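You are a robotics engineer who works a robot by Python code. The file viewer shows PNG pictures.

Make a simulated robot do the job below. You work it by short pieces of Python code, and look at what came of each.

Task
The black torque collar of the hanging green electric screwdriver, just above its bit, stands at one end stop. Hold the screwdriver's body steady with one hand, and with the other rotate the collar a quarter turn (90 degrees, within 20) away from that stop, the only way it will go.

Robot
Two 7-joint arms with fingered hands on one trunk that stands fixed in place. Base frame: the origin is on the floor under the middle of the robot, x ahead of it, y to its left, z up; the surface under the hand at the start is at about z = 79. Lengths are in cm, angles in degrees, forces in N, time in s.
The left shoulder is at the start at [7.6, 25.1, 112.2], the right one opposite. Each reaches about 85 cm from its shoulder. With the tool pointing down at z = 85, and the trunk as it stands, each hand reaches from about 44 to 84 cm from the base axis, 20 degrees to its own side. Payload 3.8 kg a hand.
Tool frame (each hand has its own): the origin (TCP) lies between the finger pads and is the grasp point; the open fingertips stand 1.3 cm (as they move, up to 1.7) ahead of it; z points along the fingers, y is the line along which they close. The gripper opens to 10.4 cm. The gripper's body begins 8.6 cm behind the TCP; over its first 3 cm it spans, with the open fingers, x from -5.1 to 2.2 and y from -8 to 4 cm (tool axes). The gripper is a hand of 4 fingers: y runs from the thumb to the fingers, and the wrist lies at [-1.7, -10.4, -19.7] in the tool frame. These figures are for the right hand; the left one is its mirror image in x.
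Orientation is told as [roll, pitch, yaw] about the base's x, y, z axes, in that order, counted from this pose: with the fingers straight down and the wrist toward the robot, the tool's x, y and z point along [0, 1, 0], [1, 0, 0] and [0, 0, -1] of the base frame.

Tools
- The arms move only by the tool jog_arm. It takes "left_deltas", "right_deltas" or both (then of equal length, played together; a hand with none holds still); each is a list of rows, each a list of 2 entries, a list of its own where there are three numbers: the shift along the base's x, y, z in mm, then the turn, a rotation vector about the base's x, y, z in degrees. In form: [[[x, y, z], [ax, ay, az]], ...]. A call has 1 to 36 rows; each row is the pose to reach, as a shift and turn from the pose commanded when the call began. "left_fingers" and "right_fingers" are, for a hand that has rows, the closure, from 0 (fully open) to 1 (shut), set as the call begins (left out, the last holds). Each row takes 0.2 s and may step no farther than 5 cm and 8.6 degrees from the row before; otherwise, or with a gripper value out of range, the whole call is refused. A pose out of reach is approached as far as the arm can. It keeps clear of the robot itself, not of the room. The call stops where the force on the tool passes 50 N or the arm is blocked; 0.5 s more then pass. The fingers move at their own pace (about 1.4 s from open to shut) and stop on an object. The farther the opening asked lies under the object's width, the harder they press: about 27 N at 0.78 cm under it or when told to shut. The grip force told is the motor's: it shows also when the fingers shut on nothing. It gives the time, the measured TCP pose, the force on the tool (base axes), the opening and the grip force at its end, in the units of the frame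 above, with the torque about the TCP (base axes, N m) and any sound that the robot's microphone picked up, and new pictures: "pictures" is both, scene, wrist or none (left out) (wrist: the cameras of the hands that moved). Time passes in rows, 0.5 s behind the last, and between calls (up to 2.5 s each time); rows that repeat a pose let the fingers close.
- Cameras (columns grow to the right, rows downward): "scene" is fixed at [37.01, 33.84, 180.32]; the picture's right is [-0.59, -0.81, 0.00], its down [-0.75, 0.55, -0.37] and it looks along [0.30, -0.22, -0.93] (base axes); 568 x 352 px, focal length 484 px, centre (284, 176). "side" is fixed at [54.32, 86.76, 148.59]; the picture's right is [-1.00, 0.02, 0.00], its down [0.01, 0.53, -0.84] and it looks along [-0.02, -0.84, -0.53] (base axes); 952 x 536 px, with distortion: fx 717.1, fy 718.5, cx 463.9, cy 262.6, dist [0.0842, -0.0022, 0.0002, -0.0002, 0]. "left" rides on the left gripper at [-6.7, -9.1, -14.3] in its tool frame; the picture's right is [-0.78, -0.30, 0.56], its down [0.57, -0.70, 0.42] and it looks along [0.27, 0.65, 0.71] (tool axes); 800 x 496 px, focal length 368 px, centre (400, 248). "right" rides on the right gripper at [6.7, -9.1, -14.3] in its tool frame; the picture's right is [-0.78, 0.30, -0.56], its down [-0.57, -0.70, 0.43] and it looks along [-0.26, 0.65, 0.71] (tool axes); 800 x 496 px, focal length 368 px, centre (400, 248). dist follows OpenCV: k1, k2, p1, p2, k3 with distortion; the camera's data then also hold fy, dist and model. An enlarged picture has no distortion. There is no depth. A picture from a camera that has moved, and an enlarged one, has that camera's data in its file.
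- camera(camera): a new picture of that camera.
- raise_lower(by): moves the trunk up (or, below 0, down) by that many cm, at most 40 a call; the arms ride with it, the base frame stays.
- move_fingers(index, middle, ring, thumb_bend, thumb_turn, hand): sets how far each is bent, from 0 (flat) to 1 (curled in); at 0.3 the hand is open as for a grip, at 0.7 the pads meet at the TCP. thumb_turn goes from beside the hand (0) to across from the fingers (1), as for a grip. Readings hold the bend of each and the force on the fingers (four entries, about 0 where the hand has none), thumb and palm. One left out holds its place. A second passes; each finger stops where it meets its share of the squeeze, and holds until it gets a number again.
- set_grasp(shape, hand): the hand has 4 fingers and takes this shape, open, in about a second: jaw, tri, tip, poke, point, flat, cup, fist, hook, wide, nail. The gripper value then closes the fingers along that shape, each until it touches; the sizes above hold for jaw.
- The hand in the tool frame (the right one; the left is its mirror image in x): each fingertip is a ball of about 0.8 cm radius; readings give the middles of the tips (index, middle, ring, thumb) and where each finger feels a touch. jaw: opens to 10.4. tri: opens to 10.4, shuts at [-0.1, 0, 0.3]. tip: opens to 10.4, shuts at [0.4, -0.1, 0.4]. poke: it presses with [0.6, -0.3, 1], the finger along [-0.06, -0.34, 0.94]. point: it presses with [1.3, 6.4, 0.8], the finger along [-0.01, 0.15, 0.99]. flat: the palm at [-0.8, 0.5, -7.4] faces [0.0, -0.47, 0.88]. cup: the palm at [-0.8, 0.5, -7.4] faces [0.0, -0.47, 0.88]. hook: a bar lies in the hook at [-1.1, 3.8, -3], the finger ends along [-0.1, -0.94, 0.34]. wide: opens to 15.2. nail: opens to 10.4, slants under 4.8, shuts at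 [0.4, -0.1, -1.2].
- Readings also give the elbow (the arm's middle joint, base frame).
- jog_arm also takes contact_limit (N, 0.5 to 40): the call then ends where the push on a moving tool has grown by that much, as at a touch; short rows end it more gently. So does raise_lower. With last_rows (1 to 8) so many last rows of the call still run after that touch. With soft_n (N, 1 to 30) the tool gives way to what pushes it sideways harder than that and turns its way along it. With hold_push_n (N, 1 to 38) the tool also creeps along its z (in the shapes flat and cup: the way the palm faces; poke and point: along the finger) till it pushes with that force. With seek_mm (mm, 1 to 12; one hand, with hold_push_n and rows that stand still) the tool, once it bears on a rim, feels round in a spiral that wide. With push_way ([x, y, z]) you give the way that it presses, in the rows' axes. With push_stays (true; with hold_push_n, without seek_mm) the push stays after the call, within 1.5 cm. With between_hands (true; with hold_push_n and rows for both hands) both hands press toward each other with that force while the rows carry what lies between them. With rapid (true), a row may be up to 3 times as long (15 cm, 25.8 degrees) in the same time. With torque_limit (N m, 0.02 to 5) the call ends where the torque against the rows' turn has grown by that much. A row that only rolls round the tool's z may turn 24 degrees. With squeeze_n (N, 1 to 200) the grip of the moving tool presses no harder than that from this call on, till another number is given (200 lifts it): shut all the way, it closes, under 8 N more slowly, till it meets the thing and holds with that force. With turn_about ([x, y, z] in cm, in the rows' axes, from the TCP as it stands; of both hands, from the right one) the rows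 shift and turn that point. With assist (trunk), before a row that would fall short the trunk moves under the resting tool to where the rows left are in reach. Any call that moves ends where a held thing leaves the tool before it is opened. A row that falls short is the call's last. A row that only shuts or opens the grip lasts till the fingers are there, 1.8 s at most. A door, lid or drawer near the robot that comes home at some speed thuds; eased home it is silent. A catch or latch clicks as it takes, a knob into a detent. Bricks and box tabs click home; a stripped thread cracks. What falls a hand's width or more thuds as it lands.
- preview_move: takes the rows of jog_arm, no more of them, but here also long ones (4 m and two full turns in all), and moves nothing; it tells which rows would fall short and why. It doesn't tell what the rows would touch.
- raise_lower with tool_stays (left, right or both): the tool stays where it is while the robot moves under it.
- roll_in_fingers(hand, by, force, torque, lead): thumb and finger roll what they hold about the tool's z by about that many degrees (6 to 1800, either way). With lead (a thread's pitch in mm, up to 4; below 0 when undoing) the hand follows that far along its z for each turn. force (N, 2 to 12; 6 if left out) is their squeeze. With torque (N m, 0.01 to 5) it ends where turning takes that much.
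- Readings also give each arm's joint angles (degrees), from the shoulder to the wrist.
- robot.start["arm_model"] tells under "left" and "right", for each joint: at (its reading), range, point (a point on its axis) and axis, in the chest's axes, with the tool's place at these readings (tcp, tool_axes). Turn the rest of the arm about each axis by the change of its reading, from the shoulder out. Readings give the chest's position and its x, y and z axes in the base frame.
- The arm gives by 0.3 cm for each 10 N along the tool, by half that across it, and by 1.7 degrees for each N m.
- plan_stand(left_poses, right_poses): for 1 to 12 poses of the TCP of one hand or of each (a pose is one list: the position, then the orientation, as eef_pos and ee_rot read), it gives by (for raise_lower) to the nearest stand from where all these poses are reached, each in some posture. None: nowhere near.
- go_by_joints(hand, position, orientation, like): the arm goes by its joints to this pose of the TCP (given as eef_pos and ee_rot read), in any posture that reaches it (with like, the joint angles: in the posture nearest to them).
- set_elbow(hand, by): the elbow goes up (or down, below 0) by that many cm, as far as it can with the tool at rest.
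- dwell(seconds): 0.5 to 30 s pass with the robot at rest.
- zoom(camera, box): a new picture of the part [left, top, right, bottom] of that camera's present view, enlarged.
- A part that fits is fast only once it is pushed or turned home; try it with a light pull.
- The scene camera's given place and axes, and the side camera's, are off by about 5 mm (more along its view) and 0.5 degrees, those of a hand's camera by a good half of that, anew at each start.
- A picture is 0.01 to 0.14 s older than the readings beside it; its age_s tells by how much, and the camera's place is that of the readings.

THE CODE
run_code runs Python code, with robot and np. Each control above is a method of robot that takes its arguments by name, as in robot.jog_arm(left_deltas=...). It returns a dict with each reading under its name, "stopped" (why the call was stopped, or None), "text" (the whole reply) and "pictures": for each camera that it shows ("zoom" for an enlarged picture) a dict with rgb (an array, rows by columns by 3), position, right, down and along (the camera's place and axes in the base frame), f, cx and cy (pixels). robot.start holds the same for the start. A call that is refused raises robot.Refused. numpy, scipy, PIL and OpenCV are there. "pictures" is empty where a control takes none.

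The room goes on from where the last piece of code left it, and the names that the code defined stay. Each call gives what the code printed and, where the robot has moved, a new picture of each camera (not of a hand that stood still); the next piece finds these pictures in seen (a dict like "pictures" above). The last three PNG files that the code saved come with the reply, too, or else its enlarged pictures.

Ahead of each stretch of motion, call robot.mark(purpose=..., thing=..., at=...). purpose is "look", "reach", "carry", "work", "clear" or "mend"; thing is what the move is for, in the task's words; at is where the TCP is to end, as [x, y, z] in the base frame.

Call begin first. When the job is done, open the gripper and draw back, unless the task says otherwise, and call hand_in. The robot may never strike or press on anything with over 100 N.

Request:
begin()

```text
The code runs in /workdir/runs/start0.
t: 0.0
left_eef_pos: [42.24, 42.4, 126.22]
left_ee_rot: [-0.1, 0.1, 0.0]
left_force: [1.0, -0.2, 0.4]
left_ft_torque: [0.01, 0.04, -0.02]
left_opening: 10.39
left_finger_force: 0.0
left_shape: jaw
left_bend: [0.3, 0.3, 0.3, 0.3, 0.98]
left_finger forces: [0.0, 0.0, 0.1, 0.1, 0.1, 0.1]
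left_fingertips: [[-1.16, 5.94, 0.3], [1.11, 6.01, 0.42], [3.47, 6.05, 0.06], [-0.03, -5.93, 0.05]]
left_joint angles: [129.2, 68.5, -58.5, 97.5, 90.9, -115.5, 28.5]
left_elbow: [19.04, 54.26, 120.69]
right_eef_pos: [59.79, 1.09, 120.97]
right_ee_rot: [-0.1, 0.1, -0.1]
right_force: [-0.2, -0.2, 0.2]
right_ft_torque: [0.0, 0.01, -0.01]
right_opening: 10.35
right_finger_force: 0.1
right_shape: jaw
right_bend: [0.3, 0.3, 0.3, 0.3, 0.98]
right_finger forces: [0.0, 0.0, 0.0, 0.0, 0.0, 0.0]
right_fingertips: [[1.27, 5.92, 0.32], [-1.11, 5.94, 0.46], [-3.54, 5.88, 0.04], [0.0, -6.03, 0.07]]
right_joint angles: [108.2, -7.1, -40.8, 63.8, 36.5, -115.6, 45.0]
right_elbow: [38.57, -19.47, 119.76]
trunk travel left (down, up): [-27.5, 48.1]
chest position: [5.95, 0.23, 112.45]
chest axes: [[0.9881, -0.0004, -0.1535], [0.0002, 1.0, -0.0016], [0.1535, 0.0015, 0.9881]]
at 0 s; pictures: scene, right, left, side
```

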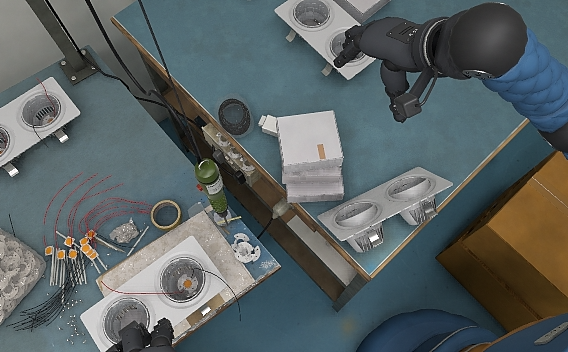

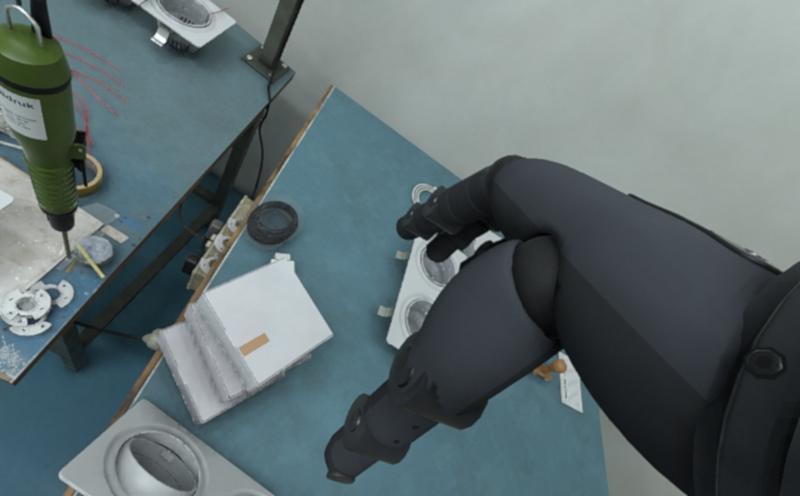

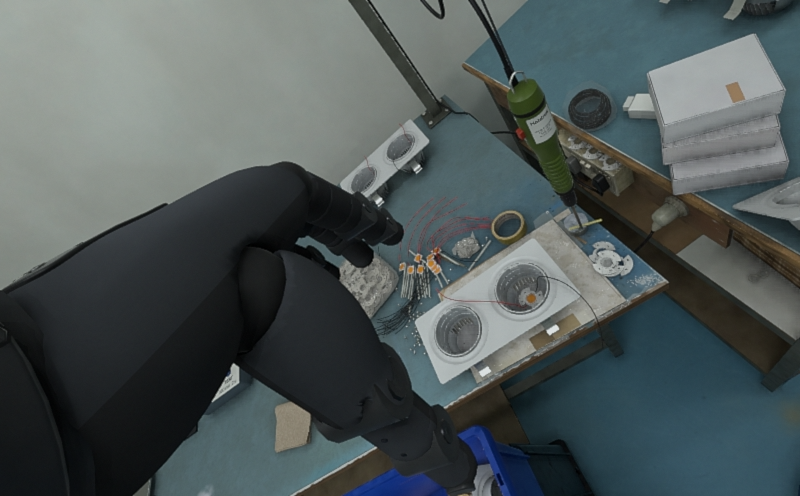

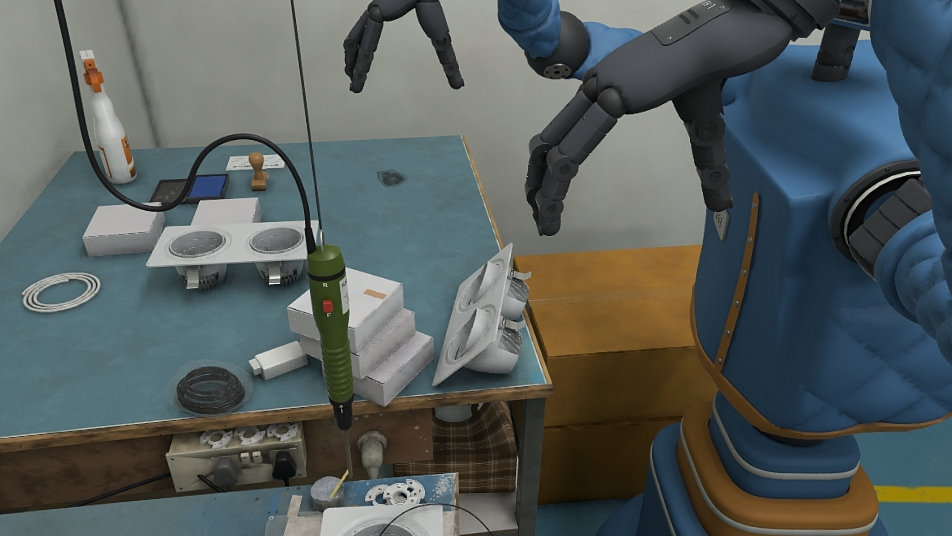

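```python
from PIL import Image
import cv2
print(robot.start.keys())
print(robot.start["arm_model"])
for k,v in robot.start["pictures"].items():
    print(k,{a:b for a,b in v.items() if a!='rgb'})
z1=robot.zoom(camera="side",box=[270,220,410,490])
z2=robot.zoom(camera="left",box=[480,50,630,250])
z3=robot.zoom(camera="right",box=[0,0,160,280])
for z in (z1,z2,z3):
    print({a:(b if a!='rgb' else b.shape) for a,b in z['pictures']['zoom'].items()})
```

```text
dict_keys(['stopped', 'text', 't', 'left_eef_pos', 'left_ee_rot', 'left_force', 'left_ft_torque', 'left_opening', 'left_finger_force', 'left_shape', 'left_bend', 'left_finger forces', 'left_fingertips', 'left_joint angles', 'left_elbow', 'right_eef_pos', 'right_ee_rot', 'right_force', 'right_ft_torque', 'right_opening', 'right_finger_force', 'right_shape', 'right_bend', 'right_finger forces', 'right_fingertips', 'right_joint angles', 'right_elbow', 'trunk travel left (down, up)', 'chest position', 'chest axes', 'pictures', 'arm_model'])
{'left': {'at': [129.22, 68.52, -58.51, 97.52, 90.91, -115.5, 28.52], 'range': [[-66.0, 170.0], [-23.0, 147.0], [-147.0, 147.0], [2.0, 144.0], [-164.0, 164.0], [-115.0, 115.0], [-172.0, 172.0]], 'point': [[1.56, 17.98, 0.07], [1.56, 24.89, 0.08], [4.29, 33.88, 2.35], [11.5, 53.95, 10.31], [14.74, 52.43, 19.62], [19.63, 43.68, 37.2], [23.59, 43.69, 33.38]], 'axis': [[0.0002, -1.0, -0.0016], [-0.6352, -0.0014, 0.7724], [-0.2826, -0.9302, -0.2341], [0.9171, -0.1905, -0.3501], [-0.2417, 0.4328, -0.8685], [-0.3315, -0.878, -0.3453], [-0.7191, -0.0018, 0.6949]], 'slides': [False, False, False, False, False, False, False], 'tcp': [33.02, 42.04, 19.41], 'tool_axes': [[-0.0003, 1.0, 0.0022], [0.9877, 0.0, 0.1561], [0.1561, 0.0022, -0.9877]]}, 'right': {'at': [108.16, -7.1, -40.82, 63.83, 36.52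, -115.63, 44.95], 'range': [[-66.0, 170.0], [-23.0, 147.0], [-147.0, 147.0], [2.0, 144.0], [-164.0, 164.0], [-115.0, 115.0], [-172.0, 172.0]], 'point': [[1.57, -18.34, 0.01], [1.57, -25.24, 0.0], [10.68, -24.05, 3.03], [31.0, -19.35, 12.15], [35.17, -13.82, 19.32], [37.84, -0.96, 34.71], [41.8, -0.95, 30.89]], 'axis': [[0.0002, -1.0, -0.0016], [0.3153, 0.0016, -0.949], [0.9417, 0.1233, 0.3131], [-0.1172, -0.752, 0.6487], [0.1322, 0.6355, 0.7607], [0.4916, -0.7084, 0.5065], [0.7188, 0.0018, -0.6952]], 'slides': [False, False, False, False, False, False, False], 'tcp': [51.22, 0.77, 16.93], 'tool_axes': [[-0.0006, 1.0, 0.002], [0.9878, 0.0003, 0.1557], [0.1557, 0.0021, -0.9878]]}}
scene {'position': array([ 37.01,  33.84, 180.32]), 'right': array([-0.59  , -0.8074,  0.    ]), 'down': array([-0.7494,  0.5476, -0.3721]), 'along': array([ 0.3005, -0.2195, -0.9282]), 'f': 483.6, 'cx': 284.0, 'cy': 176.0, 'age_s': 0.058}
right {'position': array([ 50.63,   7.78, 135.28]), 'right': array([ 0.2987, -0.774 ,  0.5583]), 'down': array([-0.702 , -0.5745, -0.4209]), 'along': array([ 0.6465, -0.2663, -0.7149]), 'f': 368.3, 'cx': 400.0, 'cy': 248.0, 'age_s': 0.033}
left {'position': array([ 33.08,  35.87, 140.52]), 'right': array([-0.2954, -0.7771, -0.5557]), 'down': array([-0.7021,  0.5711, -0.4254]), 'along': array([ 0.6479,  0.2645, -0.7143]), 'f': 368.3, 'cx': 400.0, 'cy': 248.0, 'age_s': 0.056}
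side {'position': array([ 54.32,  86.76, 148.59]), 'right': array([-0.9997,  0.0235,  0.    ]), 'down': array([ 0.0126,  0.5346, -0.845 ]), 'along': array([-0.0198, -0.8448, -0.5348]), 'f': 717.1, 'cx': 463.9, 'cy': 262.6, 'fy': 718.5, 'dist': array([ 0.0842, -0.0022,  0.0002, -0.0002,  0.    ]), 'model': 'radial', 'age_s': 0.056}
{'position': array([ 54.32,  86.76, 148.59]), 'right': array([-0.9997,  0.0235,  0.    ]), 'down': array([ 0.0126,  0.5346, -0.845 ]), 'along': array([-0.0198, -0.8448, -0.5348]), 'f': 1439.3, 'cx': 722.8, 'cy': 85.2, 'age_s': 0.056, 'rgb': (537, 952, 3)}
{'position': array([ 33.08,  35.87, 140.52]), 'right': array([-0.2954, -0.7771, -0.5557]), 'down': array([-0.7021,  0.5711, -0.4254]), 'along': array([ 0.6479,  0.2645, -0.7143]), 'f': 913.4, 'cx': 15.6, 'cy': 491.0, 'age_s': 0.056, 'rgb': (496, 800, 3)}
{'position': array([ 50.63,   7.78, 135.28]), 'right': array([ 0.2987, -0.774 ,  0.5583]), 'down': array([-0.702 , -0.5745, -0.4209]), 'along': array([ 0.6465, -0.2663, -0.7149]), 'f': 652.4, 'cx': 708.6, 'cy': 439.3, 'age_s': 0.033, 'rgb': (496, 800, 3)}
at 0 s; pictures: 002_zoom.png, 003_zoom.png, 004_zoom.png
```

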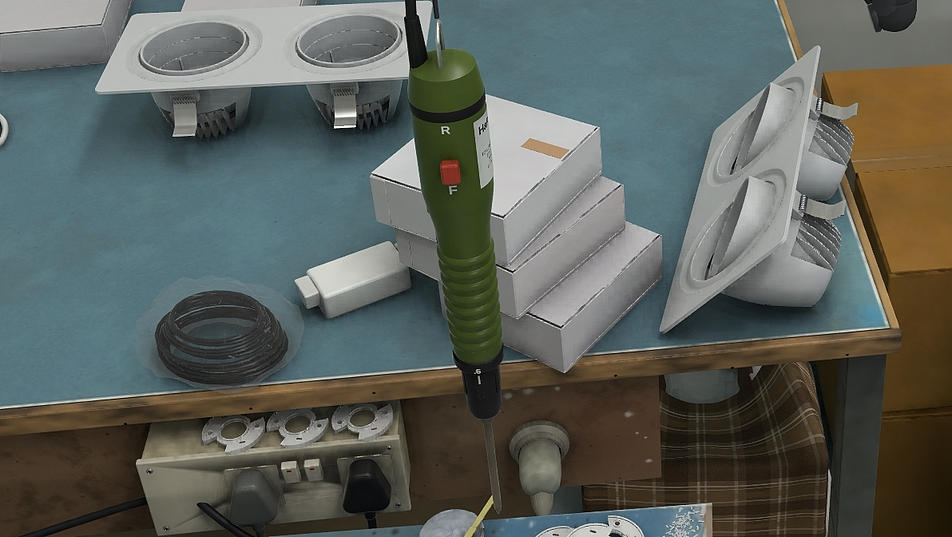

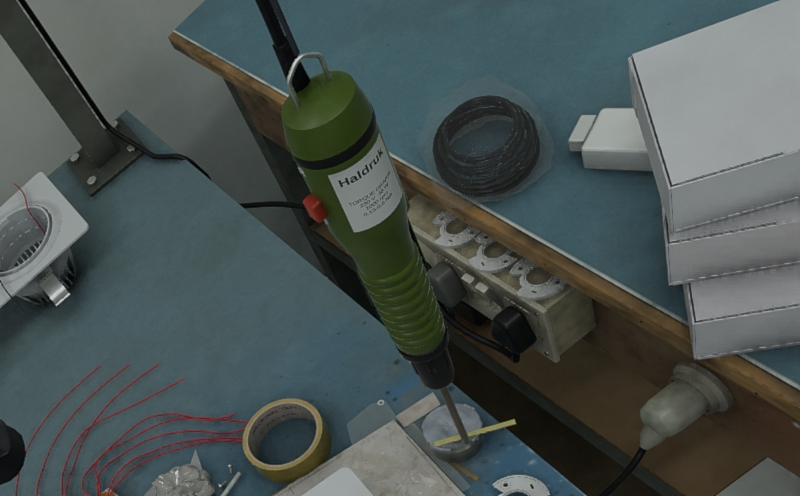

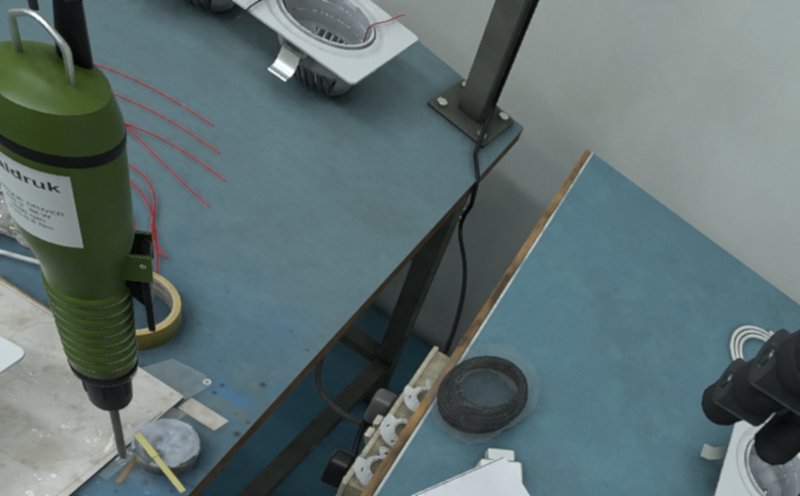

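```python
Z={}
Z['s1']=robot.zoom(camera="side",box=[320,385,365,440])['pictures']['zoom']
Z['l1']=robot.zoom(camera="left",box=[545,170,595,230])['pictures']['zoom']
Z['r1']=robot.zoom(camera="right",box=[25,185,100,265])['pictures']['zoom']
for k in Z: print(k,{a:(b if a!='rgb' else b.shape) for a,b in Z[k].items()})
```

```text
s1 {'position': array([ 54.32,  86.76, 148.59]), 'right': array([-0.9997,  0.0235,  0.    ]), 'down': array([ 0.0126,  0.5346, -0.845 ]), 'along': array([-0.0198, -0.8448, -0.5348]), 'f': 7068.2, 'cx': 1665.2, 'cy': -1196.9, 'age_s': 0.056, 'rgb': (537, 952, 3)}
l1 {'position': array([ 33.08,  35.87, 140.52]), 'right': array([-0.2954, -0.7771, -0.5557]), 'down': array([-0.7021,  0.5711, -0.4254]), 'along': array([ 0.6479,  0.2645, -0.7143]), 'f': 3044.8, 'cx': -1005.3, 'cy': 644.8, 'age_s': 0.056, 'rgb': (496, 800, 3)}
r1 {'position': array([ 50.63,   7.78, 135.28]), 'right': array([ 0.2987, -0.774 ,  0.5583]), 'down': array([-0.702 , -0.5745, -0.4209]), 'along': array([ 0.6465, -0.2663, -0.7149]), 'f': 2283.6, 'cx': 2480.0, 'cy': 390.6, 'age_s': 0.033, 'rgb': (496, 800, 3)}
at 0 s; pictures: 005_zoom.png, 006_zoom.png, 007_zoom.png
```

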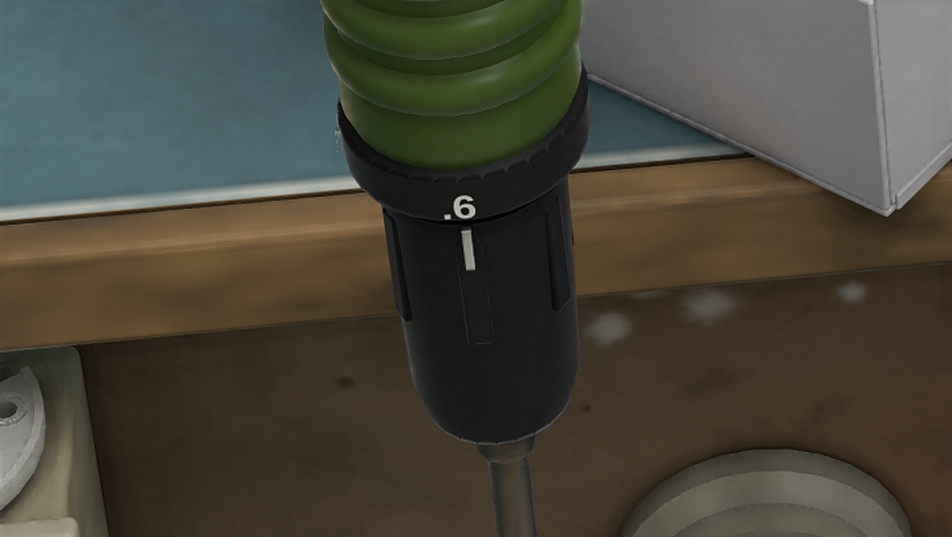

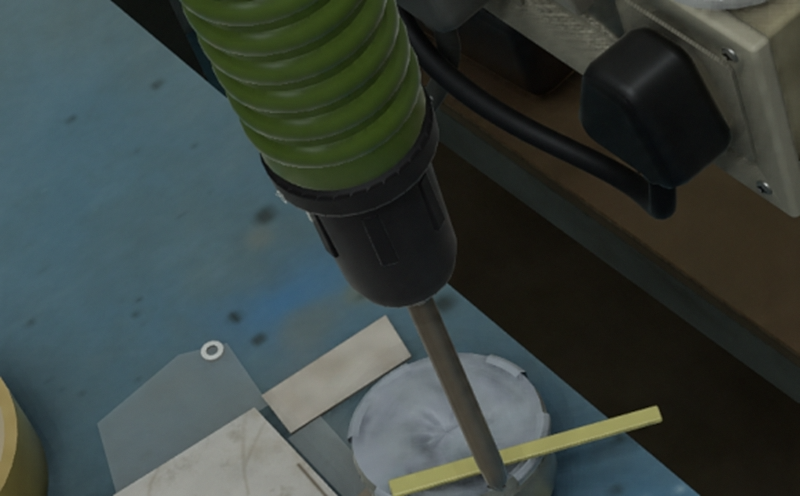

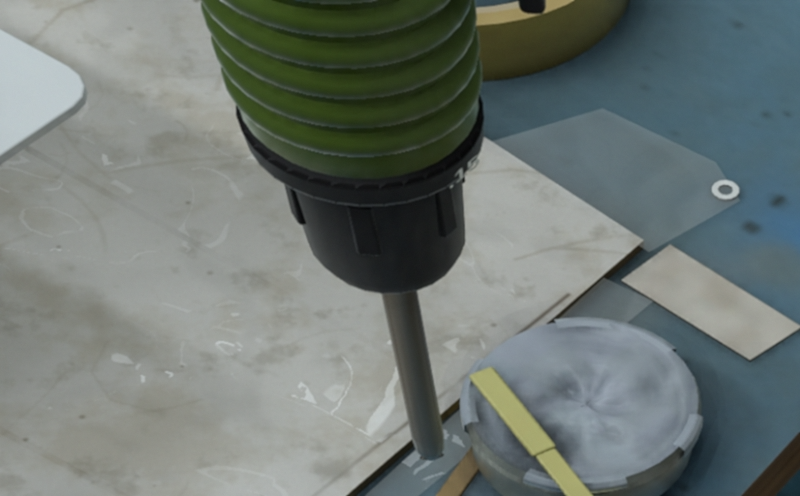

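```python
def ray(c,u,v):
    d=np.array(c['along'])+(u-c['cx'])/c['f']*np.array(c['right'])+(v-c['cy'])/c.get('fy',c['f'])*np.array(c['down'])
    return np.array(c['position'],float),d/np.linalg.norm(d)
def tri(rays):
    A=np.zeros((3,3));b=np.zeros(3)
    for p,d in rays:
        M=np.eye(3)-np.outer(d,d);A+=M;b+=M@p
    x=np.linalg.solve(A,b)
    return x,[round(float(np.linalg.norm((np.eye(3)-np.outer(d,d))@(x-p))),2) for p,d in rays]
def proj(c,P):
    q=np.array(P)-c['position']
    z=q@c['along']
    return np.array([c['cx']+c['f']*(q@c['right'])/z,c['cy']+c.get('fy',c['f'])*(q@c['down'])/z])
S0=z1['pictures']['zoom'];L0=z2['pictures']['zoom'];R0=z3['pictures']['zoom']
print('bit tip',tri([ray(S0,498,513),ray(Z['l1'],497,486),ray(Z['r1'],431,455)]))
print('bit tip LR',tri([ray(Z['l1'],497,486),ray(Z['r1'],431,455)]))
print('hook top',tri([ray(L0,308,55),ray(R0,40,17)]))
print('red',tri([ray(S0,450,171),ray(L0,314,207)]))
print('mark', tri([ray(Z['s1'],460,208),ray(Z['l1'],281,197)]))
Z['s2']=robot.zoom(camera="side",box=[290,220,370,330])['pictures']['zoom']
Z['c1']=robot.zoom(camera="scene",box=[185,145,255,235])['pictures']['zoom']
Z['r2']=robot.zoom(camera="right",box=[20,110,120,240])['pictures']['zoom']
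```

```text
bit tip (array([66.74468373, 26.45995402, 79.90165936]), [0.18, 0.15, 0.12])
bit tip LR (array([66.93956552, 26.47981142, 79.66831926]), [0.07, 0.07])
hook top (array([ 66.83711622,  26.15063401, 114.44885894]), [0.09, 0.09])
red (array([ 66.51892246,  28.65479113, 107.14291577]), [0.16, 0.16])
mark (array([66.49863134, 28.00629176, 93.07353566]), [0.09, 0.09])
at 0 s; pictures: 008_zoom.png, 009_zoom.png, 010_zoom.png
```

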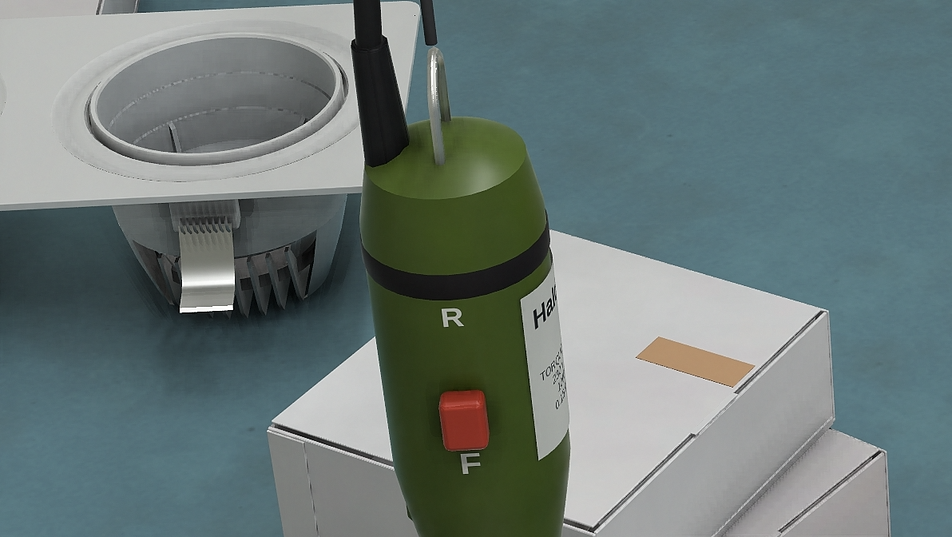

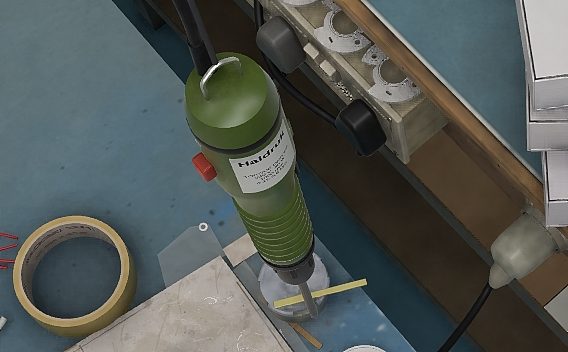

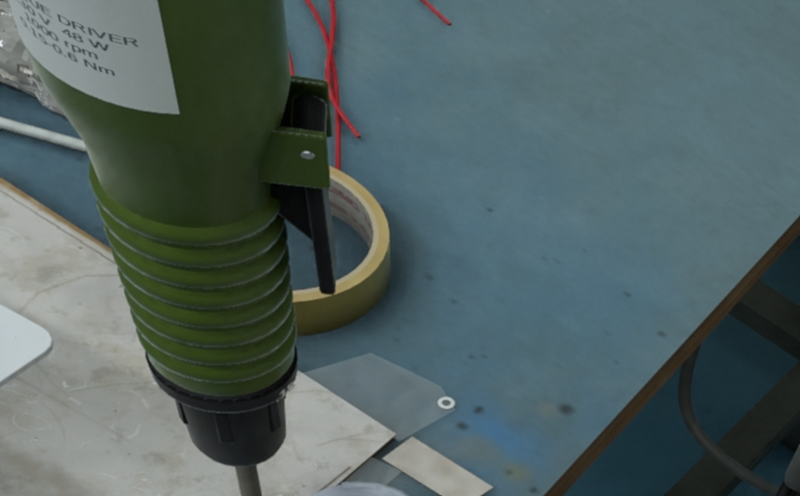

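```python
AX=np.array([66.8,26.35])
def near_axis(c,u,v,ax=AX):
    p,d=ray(c,u,v)
    t=-((p[:2]-ax)@d[:2])/(d[:2]@d[:2])
    q=p+t*d
    s=np.cross(np.append(d[:2]/np.linalg.norm(d[:2]),0),np.append(q[:2]-ax,0))[2]
    return round(float(q[2]),2),round(float(s),2)
def on_cyl(c,u,v,r,ax=AX):
    p,d=ray(c,u,v)
    a=d[:2]@d[:2];b=2*(p[:2]-ax)@d[:2];cc=(p[:2]-ax)@(p[:2]-ax)-r*r
    t=(-b-np.sqrt(b*b-4*a*cc))/2/a
    q=p+t*d
    return q.round(2),round(float(np.degrees(np.arctan2(q[1]-ax[1],q[0]-ax[0]))),1)
s1=Z['s1']
for n,pts in dict(ringtop=[(338,105),(588,80)],ringbot=[(346,165),(587,140)],coltop=[(384,210),(569,185)],colbot=[(412,375),(579,365)],colend=[(432,415),(563,408)],bit=[(490,470),(529,465)],green=[(323,20),(582,10)]).items():
    print(n,[near_axis(s1,*p) for p in pts])
for n,pts in dict(top=[(410,70),(477,62)],band=[(410,105),(486,100)],mid=[(417,170),(493,170)],neck=[(437,240),(491,238)],g1=[(438,265),(496,260)],g2=[(450,335),(502,335)]).items():
    print(n,[near_axis(S0,*p) for p in pts])
print('mark',on_cyl(s1,467,232,1.3),on_cyl(s1,470,269,1.3),on_cyl(s1,481,343,1.27),on_cyl(s1,460,208,1.65))
print('ribs',on_cyl(s1,395,260,1.35),on_cyl(s1,557,250,1.35))
print('.15',on_cyl(Z['r1'],464,173,1.7))
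r2=Z['r2']
for n,p in dict(levtip=(328,292),levtop=(312,95),brk=(329,185),brk2=(328,82)).items(): print(n,near_axis(r2,*p))
```

```text
ringtop [(93.27, 1.19), (93.09, -1.62)]
ringbot [(92.36, 1.19), (92.18, -1.54)]
coltop [(91.58, 0.83), (91.53, -1.28)]
colbot [(88.95, 0.76), (88.69, -1.16)]
colend [(88.26, 0.59), (88.04, -0.92)]
bit [(87.22, 0.01), (87.21, -0.45)]
green [(94.56, 1.23), (94.15, -1.64)]
top [(111.65, 1.42), (111.68, -1.83)]
band [(109.66, 1.65), (109.42, -2.07)]
mid [(105.72, 1.75), (105.12, -2.06)]
neck [(101.08, 1.22), (100.72, -1.58)]
g1 [(99.41, 1.35), (99.2, -1.72)]
g2 [(94.41, 1.21), (93.85, -1.6)]
mark (array([66.48, 27.61, 92.24]), 104.5) (array([66.49, 27.61, 91.68]), 103.7) (array([66.48, 27.58, 90.49]), 104.7) (array([66.45, 27.96, 92.94]), 102.3)
ribs (array([67.33, 27.59, 91.81]), 66.9) (array([65.61, 26.98, 91.34]), 152.2)
.15 (array([66.71, 24.65, 93.52]), -92.9)
levtip (96.35, -2.18)
levtop (103.97, -2.22)
brk (100.86, -2.37)
brk2 (104.48, -2.49)
at 0 s; pictures: none, as the robot has not moved
```

```python
P0=robot.start['pictures']
print('washer',tri([ray(Z['l1'],211,350),ray(Z['r1'],725,189)]))
print('fixture corner A',tri([ray(P0['scene'],191,236),ray(P0['left'],534,238)]))
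print('fixture corner B',tri([ray(P0['scene'],227,285),ray(P0['left'],582,298)]))
print('fixture corner C',tri([ray(P0['scene'],80,317),ray(P0['left'],415,322)]))
print('box top',tri([ray(P0['scene'],333,110),ray(P0['left'],755,34),ray(P0['right'],291,260)]))
print('box top2',tri([ray(P0['scene'],283,164),ray(P0['left'],664,125),ray(P0['right'],257,384)]))
from scipy.spatial.transform import Rotation as Rot
R0m=np.array([[0,1,0],[1,0,0],[0,0,-1]],float).T
def Rof(rpy): return Rot.from_euler('xyz',rpy,degrees=True).as_matrix()@R0m
def rpyof(R): return Rot.from_matrix(R@R0m.T).as_euler('xyz',degrees=True)
for phis in ([0,-45,-90],[-10,-55,-100],[-20,-65,-110],[-30,-75,-120]):
    r=robot.plan_stand(left_poses=[[66.8,26.3,90.3,-90,0,p+90] for p in phis],right_poses=[[66.8,26.3,107.5,90,0,0]])
    print(phis,r['text'])
```

```text
washer (array([76.74389743, 28.44758067, 75.05703837]), [0.06, 0.06])
fixture corner A (array([69.41378655, 33.94800028, 81.82750421]), [0.27, 0.27])
fixture corner B (array([57.19713442, 33.56617169, 78.54393238]), [0.19, 0.19])
fixture corner C (array([68.387264  , 60.57111126, 81.89499414]), [0.08, 0.08])
box top (array([ 65.86656056,   3.97805827, 104.24710933]), [2.56, 3.9, 3.47])
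box top2 (array([67.30801572,  6.56402343, 87.2021606 ]), [4.39, 3.79, 8.13])
[0, -45, -90] by: -20.0
[-10, -55, -100] by: -20.0
[-20, -65, -110] by: -20.0
[-30, -75, -120] by: -20.0
at 0 s; pictures: scene, side
```

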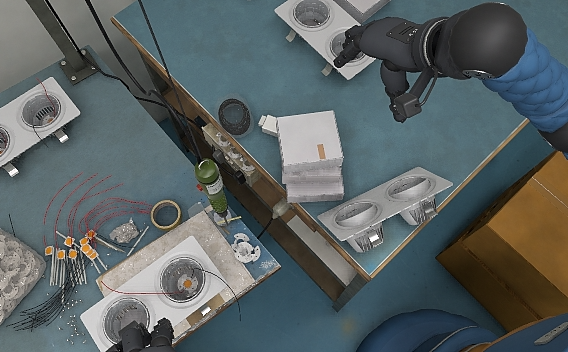

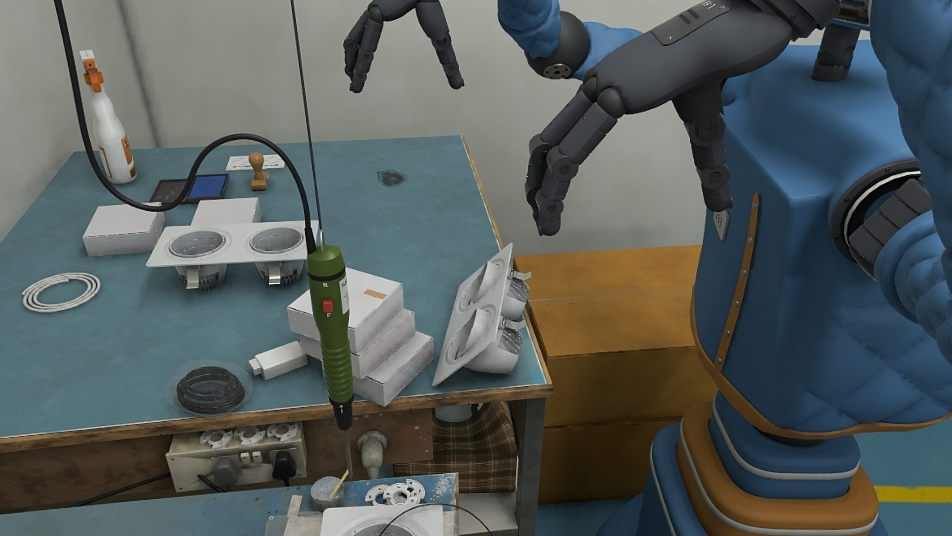

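```python
Z['l3']=robot.zoom(camera="left",box=[380,190,680,400])['pictures']['zoom']
Z['c3']=robot.zoom(camera="scene",box=[40,180,300,352])['pictures']['zoom']
Z['s3']=robot.zoom(camera="side",box=[260,420,540,536])['pictures']['zoom']
```

```text
at 0 s; pictures: 016_zoom.png, 017_zoom.png, 018_zoom.png
```

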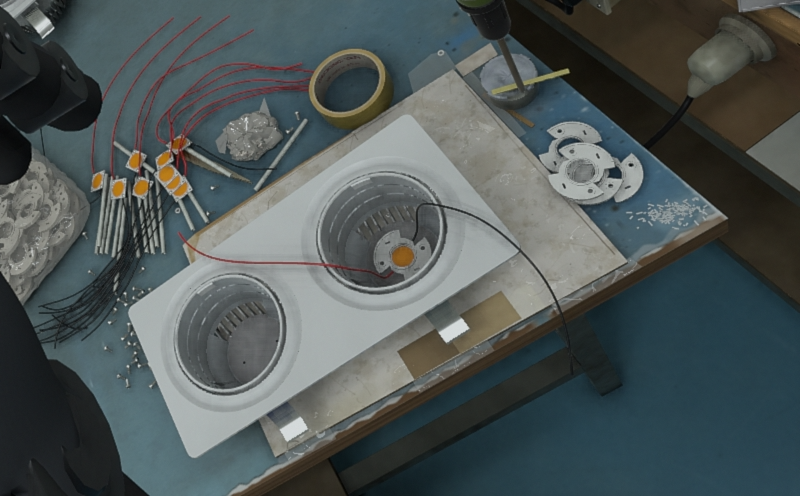

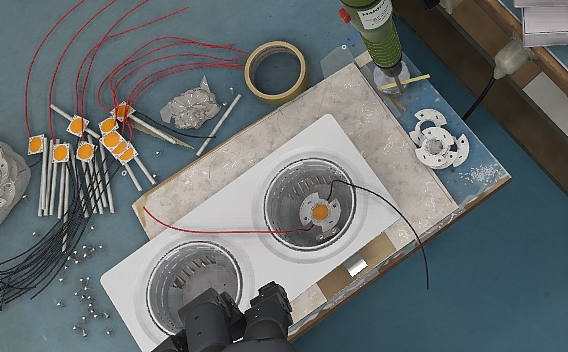

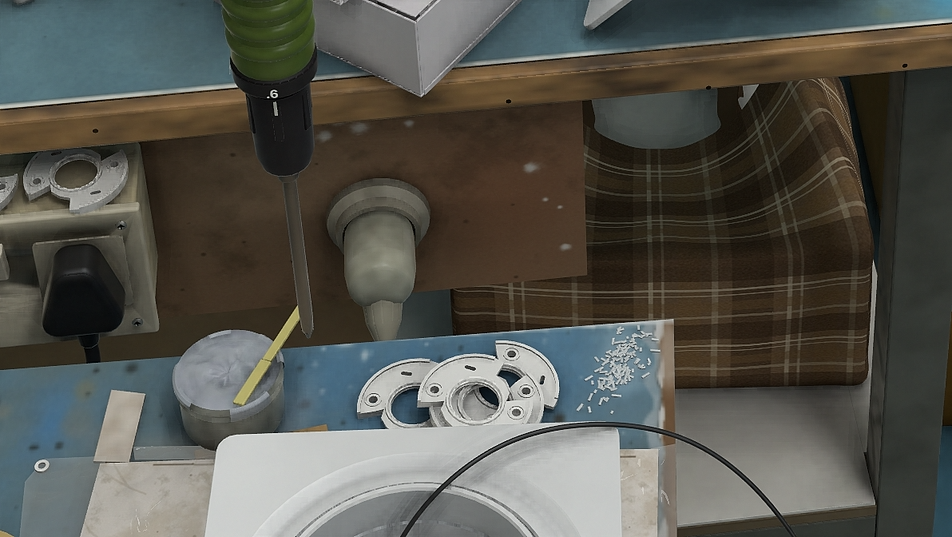

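```python
c3,l3,s3=Z['c3'],Z['l3'],Z['s3']
print('A',tri([ray(c3,329,113),ray(l3,409,113),ray(s3,219,436)]))
print('B',tri([ray(c3,403,217),ray(l3,522,249),ray(s3,618,426)]))
wl=np.array([(420,205),(445,207),(470,214),(495,228),(520,250),(545,280),(560,310),(570,345),(580,373)],float)
wl=np.concatenate([np.linspace(wl[i],wl[i+1],20) for i in range(len(wl)-1)])
for p in [(410,527),(445,484),(500,442),(600,423),(680,438),(740,475),(790,535)]:
    best=min((tri([ray(s3,*p),ray(l3,*q)]) for q in wl),key=lambda x:x[1][0])
    print(p,best[0].round(1),best[1])
print('box',tri([ray(S0,601,127),ray(P0['right'],333,336),ray(P0['scene'],333,110)]))
print('box',tri([ray(S0,601,127),ray(P0['right'],333,336),ray(P0['scene'],343,156)]))
print('tilted lamp',tri([ray(S0,819,46),ray(P0['scene'],452,183)]))
```

```text
A (array([68.48668385, 33.84488916, 83.68634347]), [0.38, 0.21, 0.18])
B (array([55.6667144 , 33.55682942, 83.52868953]), [0.3, 0.18, 0.19])
(410, 527) [62.  36.7 82.7] [0.0, 0.0]
(445, 484) [60.9 36.2 84.1] [0.0, 0.0]
(500, 442) [59.2 34.9 84.4] [0.01, 0.01]
(600, 423) [56.1 33.6 83.7] [0.01, 0.01]
(680, 438) [53.5 33.4 82.7] [0.02, 0.02]
(740, 475) [51.5 33.9 81.4] [0.02, 0.02]
(790, 535) [49.9 34.7 79.3] [0.02, 0.02]
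box (array([67.26032511, -2.84429652, 92.39686496]), [6.94, 3.18, 3.86])
box (array([64.23466615, -1.0667757 , 92.13964319]), [3.81, 6.39, 2.67])
tilted lamp (array([ 44.70648653, -14.3576638 ,  88.47520618]), [0.65, 0.65])
at 0 s; pictures: none, as the robot has not moved
```

```python
print('tape on box',tri([ray(S0,544,148),ray(P0['right'],254,344),ray(P0['scene'],321,151)]))
def Rl(phi,pitch):
    p=np.radians(phi);q=np.radians(pitch)
    z=np.array([np.cos(p)*np.cos(q),np.sin(p)*np.cos(q),-np.sin(q)]);y=np.array([-np.sin(p),np.cos(p),0])
    return np.array([np.cross(y,z),y,z]).T
def Rr(phi,pitch):
    p=np.radians(phi);q=np.radians(pitch)
    z=np.array([np.cos(p)*np.cos(q),np.sin(p)*np.cos(q),-np.sin(q)]);y=np.array([np.sin(p),-np.cos(p),0])
    return np.array([np.cross(y,z),y,z]).T
print(rpyof(Rl(-20,20)),rpyof(Rr(90,0)))
for pitch in (15,20,30):
  for p0 in (0,-10,-20,-30):
    r=robot.plan_stand(left_poses=[[66.8,26.3,90.3,*map(float,rpyof(Rl(p0-d,pitch)))] for d in (0,30,60,95)])
    print('L',pitch,p0,r['text'])
for pitch in (0,10,20):
  for p0 in (60,70,80,90,100):
    r=robot.plan_stand(right_poses=[[66.8,26.3,107.5,*map(float,rpyof(Rr(p0,pitch)))]])
    print('R',pitch,p0,r['text'])
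```

```text
tape on box (array([65.38695645,  3.28511782, 90.8385423 ]), [0.46, 0.17, 0.56])
[-70.   0.  70.] [90.  0.  0.]
L 15 0 by: -20.0
L 15 -10 by: -20.0
L 15 -20 by: -20.0
L 15 -30 by: -20.0
L 20 0 by: -20.0
L 20 -10 by: -20.0
L 20 -20 by: -20.0
L 20 -30 by: -20.0
L 30 0 by: -10.0
L 30 -10 by: -20.0
L 30 -20 by: -20.0
L 30 -30 by: -20.0
R 0 60 by: -20.0
R 0 70 by: -20.0
R 0 80 by: -20.0
R 0 90 by: -20.0
R 0 100 by: -20.0
R 10 60 by: -20.0
R 10 70 by: -20.0
R 10 80 by: -20.0
R 10 90 by: -20.0
R 10 100 by: -20.0
R 20 60 by: -10.0
R 20 70 by: -10.0
R 20 80 by: -10.0
R 20 90 by: -20.0
R 20 100 by: -20.0
at 0 s; pictures: scene, side
```

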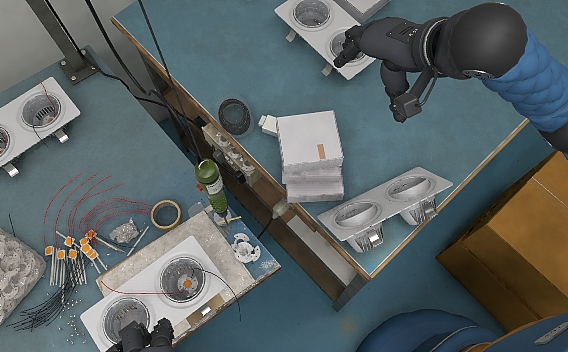

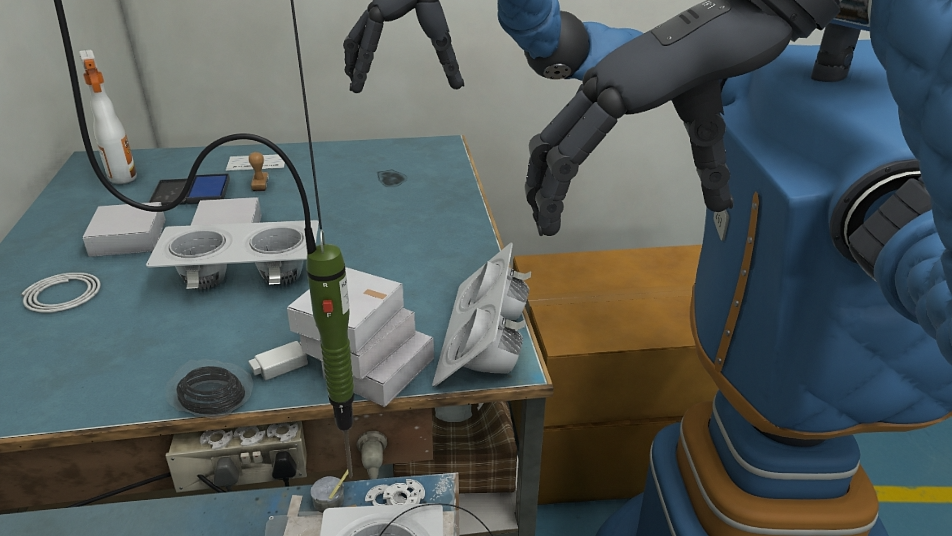

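```python
AM=robot.start['arm_model']
def fk(hand,q,cp,cA):
    m=AM[hand];T=np.eye(4);pts=[]
    for i in range(7):
        a=np.array(m['axis'][i]);p=np.array(m['point'][i])
        pts.append((T@np.append(p,1))[:3])
        R=Rot.from_rotvec(a/np.linalg.norm(a)*np.radians(q[i]-m['at'][i])).as_matrix()
        J=np.eye(4);J[:3,:3]=R;J[:3,3]=p-R@p;T=T@J
    C=np.array(cA).T
    tcp=C@(T@np.append(m['tcp'],1))[:3]+cp
    R=C@T[:3,:3]@np.array(m['tool_axes']).T
    return tcp,R,[C@p+cp for p in pts]
st=robot.start
print(fk('left',st['left_joint angles'],st['chest position'],st['chest axes']))
def rows_to(p0,Ra,wps,step=2.5,dang=6.0):
    # wps: list of (pos,R); straight pieces; rows relative to p0,Ra
    rows=[];pp,RR=np.array(p0,float),Ra
    for p,R in wps:
        p=np.array(p,float);rv=Rot.from_matrix(R@RR.T).as_rotvec()
        n=int(max(1,np.ceil(np.linalg.norm(p-pp)/step),np.ceil(np.degrees(np.linalg.norm(rv))/dang)))
        for i in range(1,n+1):
            s=i/n;Ri=Rot.from_rotvec(rv*s).as_matrix()@RR
            rows.append([((pp+(p-pp)*s-p0)*10).tolist(),np.degrees(Rot.from_matrix(Ri@Ra.T).as_rotvec()).tolist()])
        pp,RR=p,R
    return rows
pr,Rr0=np.array(st['right_eef_pos']),Rof(st['right_ee_rot'])
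pl,Rl0=np.array(st['left_eef_pos']),Rof(st['left_ee_rot'])
for phi,pit in ((90,0),(80,10),(75,20)):
    R=Rr(phi,pit);g=np.array([66.8,26.3,107.5])
    rows=rows_to(pr,Rr0,[(g-10*R[:,2],R),(g,R)],4,8)
    print(phi,pit,len(rows),robot.preview_move(right_deltas=rows)['text'])
g=np.array([66.8,26.3,90.3]);R=Rl(-15,20)
rows=rows_to(pl,Rl0,[(g-10*R[:,2],R),(g,R),(g,Rl(-105,20))],4.5,8.5)
print(len(rows),robot.preview_move(left_deltas=rows)['text'])
```

```text
(array([ 41.57693212,  42.28236151, 126.49128915]), array([[ 5.39382990e-04,  9.99908070e-01,  2.45277690e-03],
       [ 1.00000324e+00, -4.59170613e-04,  7.56088673e-04],
       [ 7.20642298e-04,  2.45210875e-03, -9.99911628e-01]]), [array([  7.505777,  18.209481, 112.250939]), array([  7.50869356,  25.119496  , 112.24976358]), array([ 10.55978289,  34.11057108, 114.05984529]), array([ 18.91779937,  54.18601991, 120.7871776 ]), array([ 23.54998513,  52.67945544, 129.49056995]), array([ 31.08136604,  43.95554943, 146.12437004]), array([ 34.40709304,  43.95768787, 141.74135907])])
90 0 15 every row is in reach
right fingertips at the last pose, as now bent (base frame): [[72.5, 26.5, 108.9], [72.6, 26.6, 106.6], [72.5, 26.2, 104.2], [60.6, 26.3, 107.6]]
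80 10 14 every row is in reach
right fingertips at the last pose, as now bent (base frame): [[72.5, 25.7, 108.8], [72.5, 25.4, 106.5], [72.3, 24.6, 104.2], [60.7, 27.4, 107.6]]
75 20 12 every row is in reach
right fingertips at the last pose, as now bent (base frame): [[72.5, 25.4, 108.7], [72.4, 24.7, 106.5], [72.0, 23.5, 104.4], [60.8, 27.9, 107.6]]
26 every row is in reach
left fingertips at the last pose, as now bent (base frame): [[72.1, 24.0, 91.4], [72.4, 24.7, 89.2], [72.7, 25.8, 87.1], [60.7, 27.7, 90.4]]
at 0 s; pictures: scene, side
```

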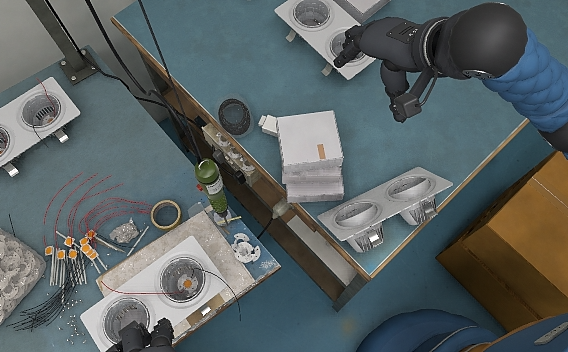

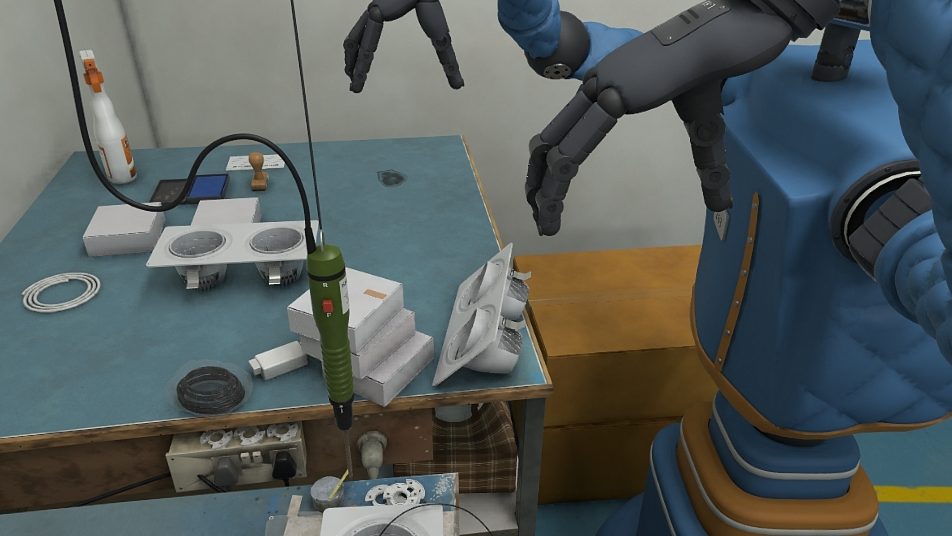

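```python
cp,cA=np.array(st['chest position']),st['chest axes']
def wrist(hand,p,R): return p+R@np.array([-1.7 if hand=='right' else 1.7,-10.4,-19.7])
for h in ('left','right'):
    t,R,pts=fk(h,st[h+'_joint angles'],cp,cA)
    print(h,'sh',pts[1].round(1),'wr',pts[5].round(1),wrist(h,np.array(st[h+'_eef_pos']),R).round(1))
    q=list(st[h+'_joint angles'])
    for e in (2,10,20,30,45):
        q[3]=e;t,R,pts=fk(h,q,cp,cA);print(e,round(np.linalg.norm(pts[5]-pts[1]),1),end='; ')
    print()
gR=np.array([66.8,26.3,107.5]);gL=np.array([66.8,26.3,90.3])
for phi,pit in ((90,0),(85,0),(80,0),(75,0)):
    w=wrist('right',gR,Rr(phi,pit));print('R',phi,w.round(1),np.linalg.norm(w-[7.6,-25.1,112.2]).round(1))
for phi in (0,-15,-30,-60,-90,-105,-115):
    R=Rl(phi,20);w=wrist('left',gL,R);print('L',phi,w.round(1),np.linalg.norm(w-[7.6,25.1,112.2]).round(1),'cam',(gL+R@[-6.7,-9.1,-14.3]).round(1))
for p0 in (-5,-10,-15,-20):
    R=Rl(p0,20);RR=Rr(85,0)
    rl=rows_to(pl,Rl0,[(gL-10*R[:,2],R),(gL,R),(gL,Rl(p0-100,20))],4.5,8.5)
    rr=rows_to(pr,Rr0,[(gR-10*RR[:,2],RR),(gR,RR)],4.9,8.5)
    rr=rr+[rr[-1]]*(len(rl)-len(rr))
    print(p0,len(rl),robot.preview_move(left_deltas=rl,right_deltas=rr)['text'])
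```

```text
left sh [  7.5  25.1 112.2] wr [ 31.1  44.  146.1] [ 31.8  44.1 145.9]
2 62.1; 10 62.3; 20 62.1; 30 61.4; 45 59.6; 
right sh [  7.5 -25.  112.2] wr [ 48.7  -0.7 141. ] [ 49.3  -0.6 140.6]
2 62.1; 10 62.3; 20 62.1; 30 61.4; 45 59.5; 
R 90 [ 56.4   6.6 105.8] 58.5
R 85 [ 54.7   7.6 105.8] 57.7
R 80 [ 53.1   8.7 105.8] 57.1
R 75 [ 51.7  10.  105.8] 56.7
L 0 [47.7 15.9 95.4] 44.4 cam [ 55.7  17.2 101.5]
L -15 [45.7 21.2 95.4] 41.8 cam [ 53.7  20.4 101.5]
L -30 [45.1 26.8 95.4] 41.1 cam [ 52.6  24.  101.5]
L -60 [48.2 37.6 95.4] 45.7 cam [ 53.3  31.4 101.5]
L -90 [56.4 45.4 95.4] 55.4 cam [ 57.7  37.4 101.5]
L -105 [61.7 47.4 95.4] 60.9 cam [ 60.9  39.4 101.5]
L -115 [65.4 48.  95.4] 64.4 cam [ 63.3  40.2 101.5]
-5 28 every row is in reach
left fingertips at the last pose, as now bent (base frame): [[72.1, 24.0, 91.4], [72.4, 24.7, 89.2], [72.7, 25.8, 87.1], [60.7, 27.7, 90.4]]
right fingertips at the last pose, as now bent (base frame): [[72.5, 26.0, 108.9], [72.6, 26.1, 106.6], [72.5, 25.7, 104.2], [60.6, 26.9, 107.6]]
-10 28 every row is in reach
left fingertips at the last pose, as now bent (base frame): [[71.9, 23.5, 91.4], [72.2, 24.2, 89.2], [72.6, 25.3, 87.1], [60.9, 28.2, 90.4]]
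right fingertips at the last pose, as now bent (base frame): [[72.5, 26.0, 108.9], [72.6, 26.1, 106.6], [72.5, 25.7, 104.2], [60.6, 26.9, 107.6]]
-15 27 left hand would fall short: row 27 (row 27: the arm is stretched; short by 0.2 cm and 4.0 degrees; the last pose is in reach with the trunk moved by -15.0 cm; with assist the robot looks for a place from which the rows are in reach)
left fingertips at the last pose, as now bent (base frame): [[71.6, 23.1, 91.4], [72.0, 23.7, 89.2], [72.5, 24.8, 87.1], [61.1, 28.7, 90.4]]
right fingertips at the last pose, as now bent (base frame): [[72.5, 26.0, 108.9], [72.6, 26.1, 106.6], [72.5, 25.7, 104.2], [60.6, 26.9, 107.6]]
-20 27 left hand would fall short: row 27 (row 27: the arm is stretched; short by 0.2 cm and 9.0 degrees; the last pose is in reach with the trunk moved by -20.0 cm; with assist the robot looks for a place from which the rows are in reach)
left fingertips at the last pose, as now bent (base frame): [[71.3, 22.7, 91.4], [71.8, 23.2, 89.2], [72.4, 24.3, 87.1], [61.3, 29.1, 90.4]]
right fingertips at the last pose, as now bent (base frame): [[72.5, 26.0, 108.9], [72.6, 26.1, 106.6], [72.5, 25.7, 104.2], [60.6, 26.9, 107.6]]
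at 0 s; pictures: scene, side
```

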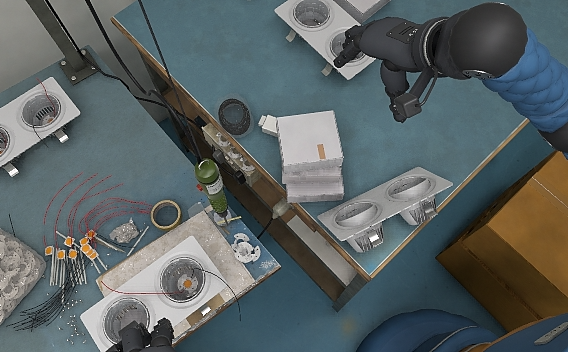

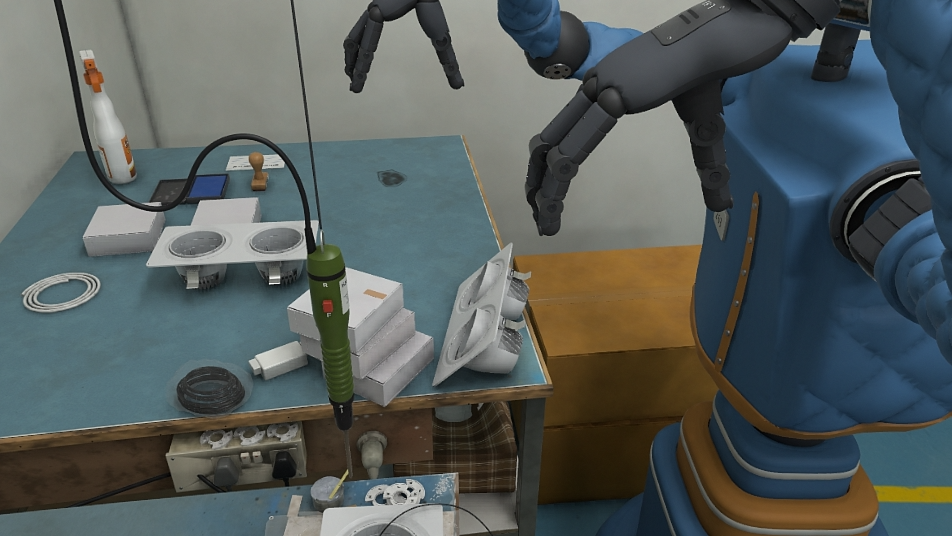

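```python
def ease(n,a=0.25):
    t=np.linspace(0,1,2001);v=np.minimum(1,np.minimum(t,1-t)/a+0.15);s=np.cumsum(v);s=(s-s[0])/(s[-1]-s[0])
    return np.interp(np.arange(1,n+1)/n,t,s)
def curve(p0,Ra,p1,Rb,n,ctrl=None,rot_end=1.0):
    p0=np.array(p0,float);p1=np.array(p1,float);c=(p0+p1)/2 if ctrl is None else np.array(ctrl,float)
    rv=np.degrees(Rot.from_matrix(Rb@Ra.T).as_rotvec());rows=[]
    for s in ease(n):
        p=(1-s)**2*p0+2*s*(1-s)*c+s*s*p1
        rows.append([((p-p0)*10).tolist(),(rv*min(1,s/rot_end)).tolist()])
    return rows
def show(r,hands=('left','right')):
    print('t',r['t'],'stopped',r['stopped'])
    for h in hands:
        print(h,{k[len(h)+1:]:v for k,v in r.items() if k.startswith(h+'_')})
    print(r.get('chest position'))
gR=np.array([66.75,26.3,107.4]);RR=Rr(88,0)
gL=np.array([66.75,26.3,90.3]);RL=Rl(-6,15)
preR=gR-9*RR[:,2];preL=gL-9*RL[:,2]
rr=curve(pr,Rr0,preR,RR,20,ctrl=(pr+preR)/2+[2,-3,-2])
rl=curve(pl,Rl0,preL,RL,20,ctrl=(pl+preL)/2+[-2,-2,-4])
pv=robot.preview_move(left_deltas=rl,right_deltas=rr);print(pv['text'])
if 'every row is in reach' in pv['text']:
    robot.mark(purpose="reach",thing="screwdriver's body (right hand) and torque collar (left hand)",at=preL.tolist())
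    r=robot.set_grasp(shape="tri",hand="left");show(r,['left'])
    r=robot.jog_arm(left_deltas=rl,right_deltas=rr,left_fingers=0.45,right_fingers=0.15)
    show(r)
    cmdR=(preR.copy(),RR.copy());cmdL=(preL.copy(),RL.copy())
```

```text
left hand would fall short: row 11, 12, 13, 14, 15, 16, 17, 18 (row 11: joint 4 at its end (1 is at the shoulder); short by 2.3 cm and 6.0 degrees; another posture of the arm reaches the last pose; with assist the robot looks for a place from which the rows are in reach)
left fingertips at the last pose, as now bent (base frame): [[59.1, 32.9, 93.8], [58.6, 33.1, 91.6], [57.6, 33.2, 89.4], [57.3, 21.1, 92.7]]
right fingertips at the last pose, as now bent (base frame): [[72.1, 17.3, 108.8], [72.2, 17.4, 106.5], [72.1, 17.0, 104.0], [60.2, 17.6, 107.5]]
at 0 s; pictures: scene, side
```

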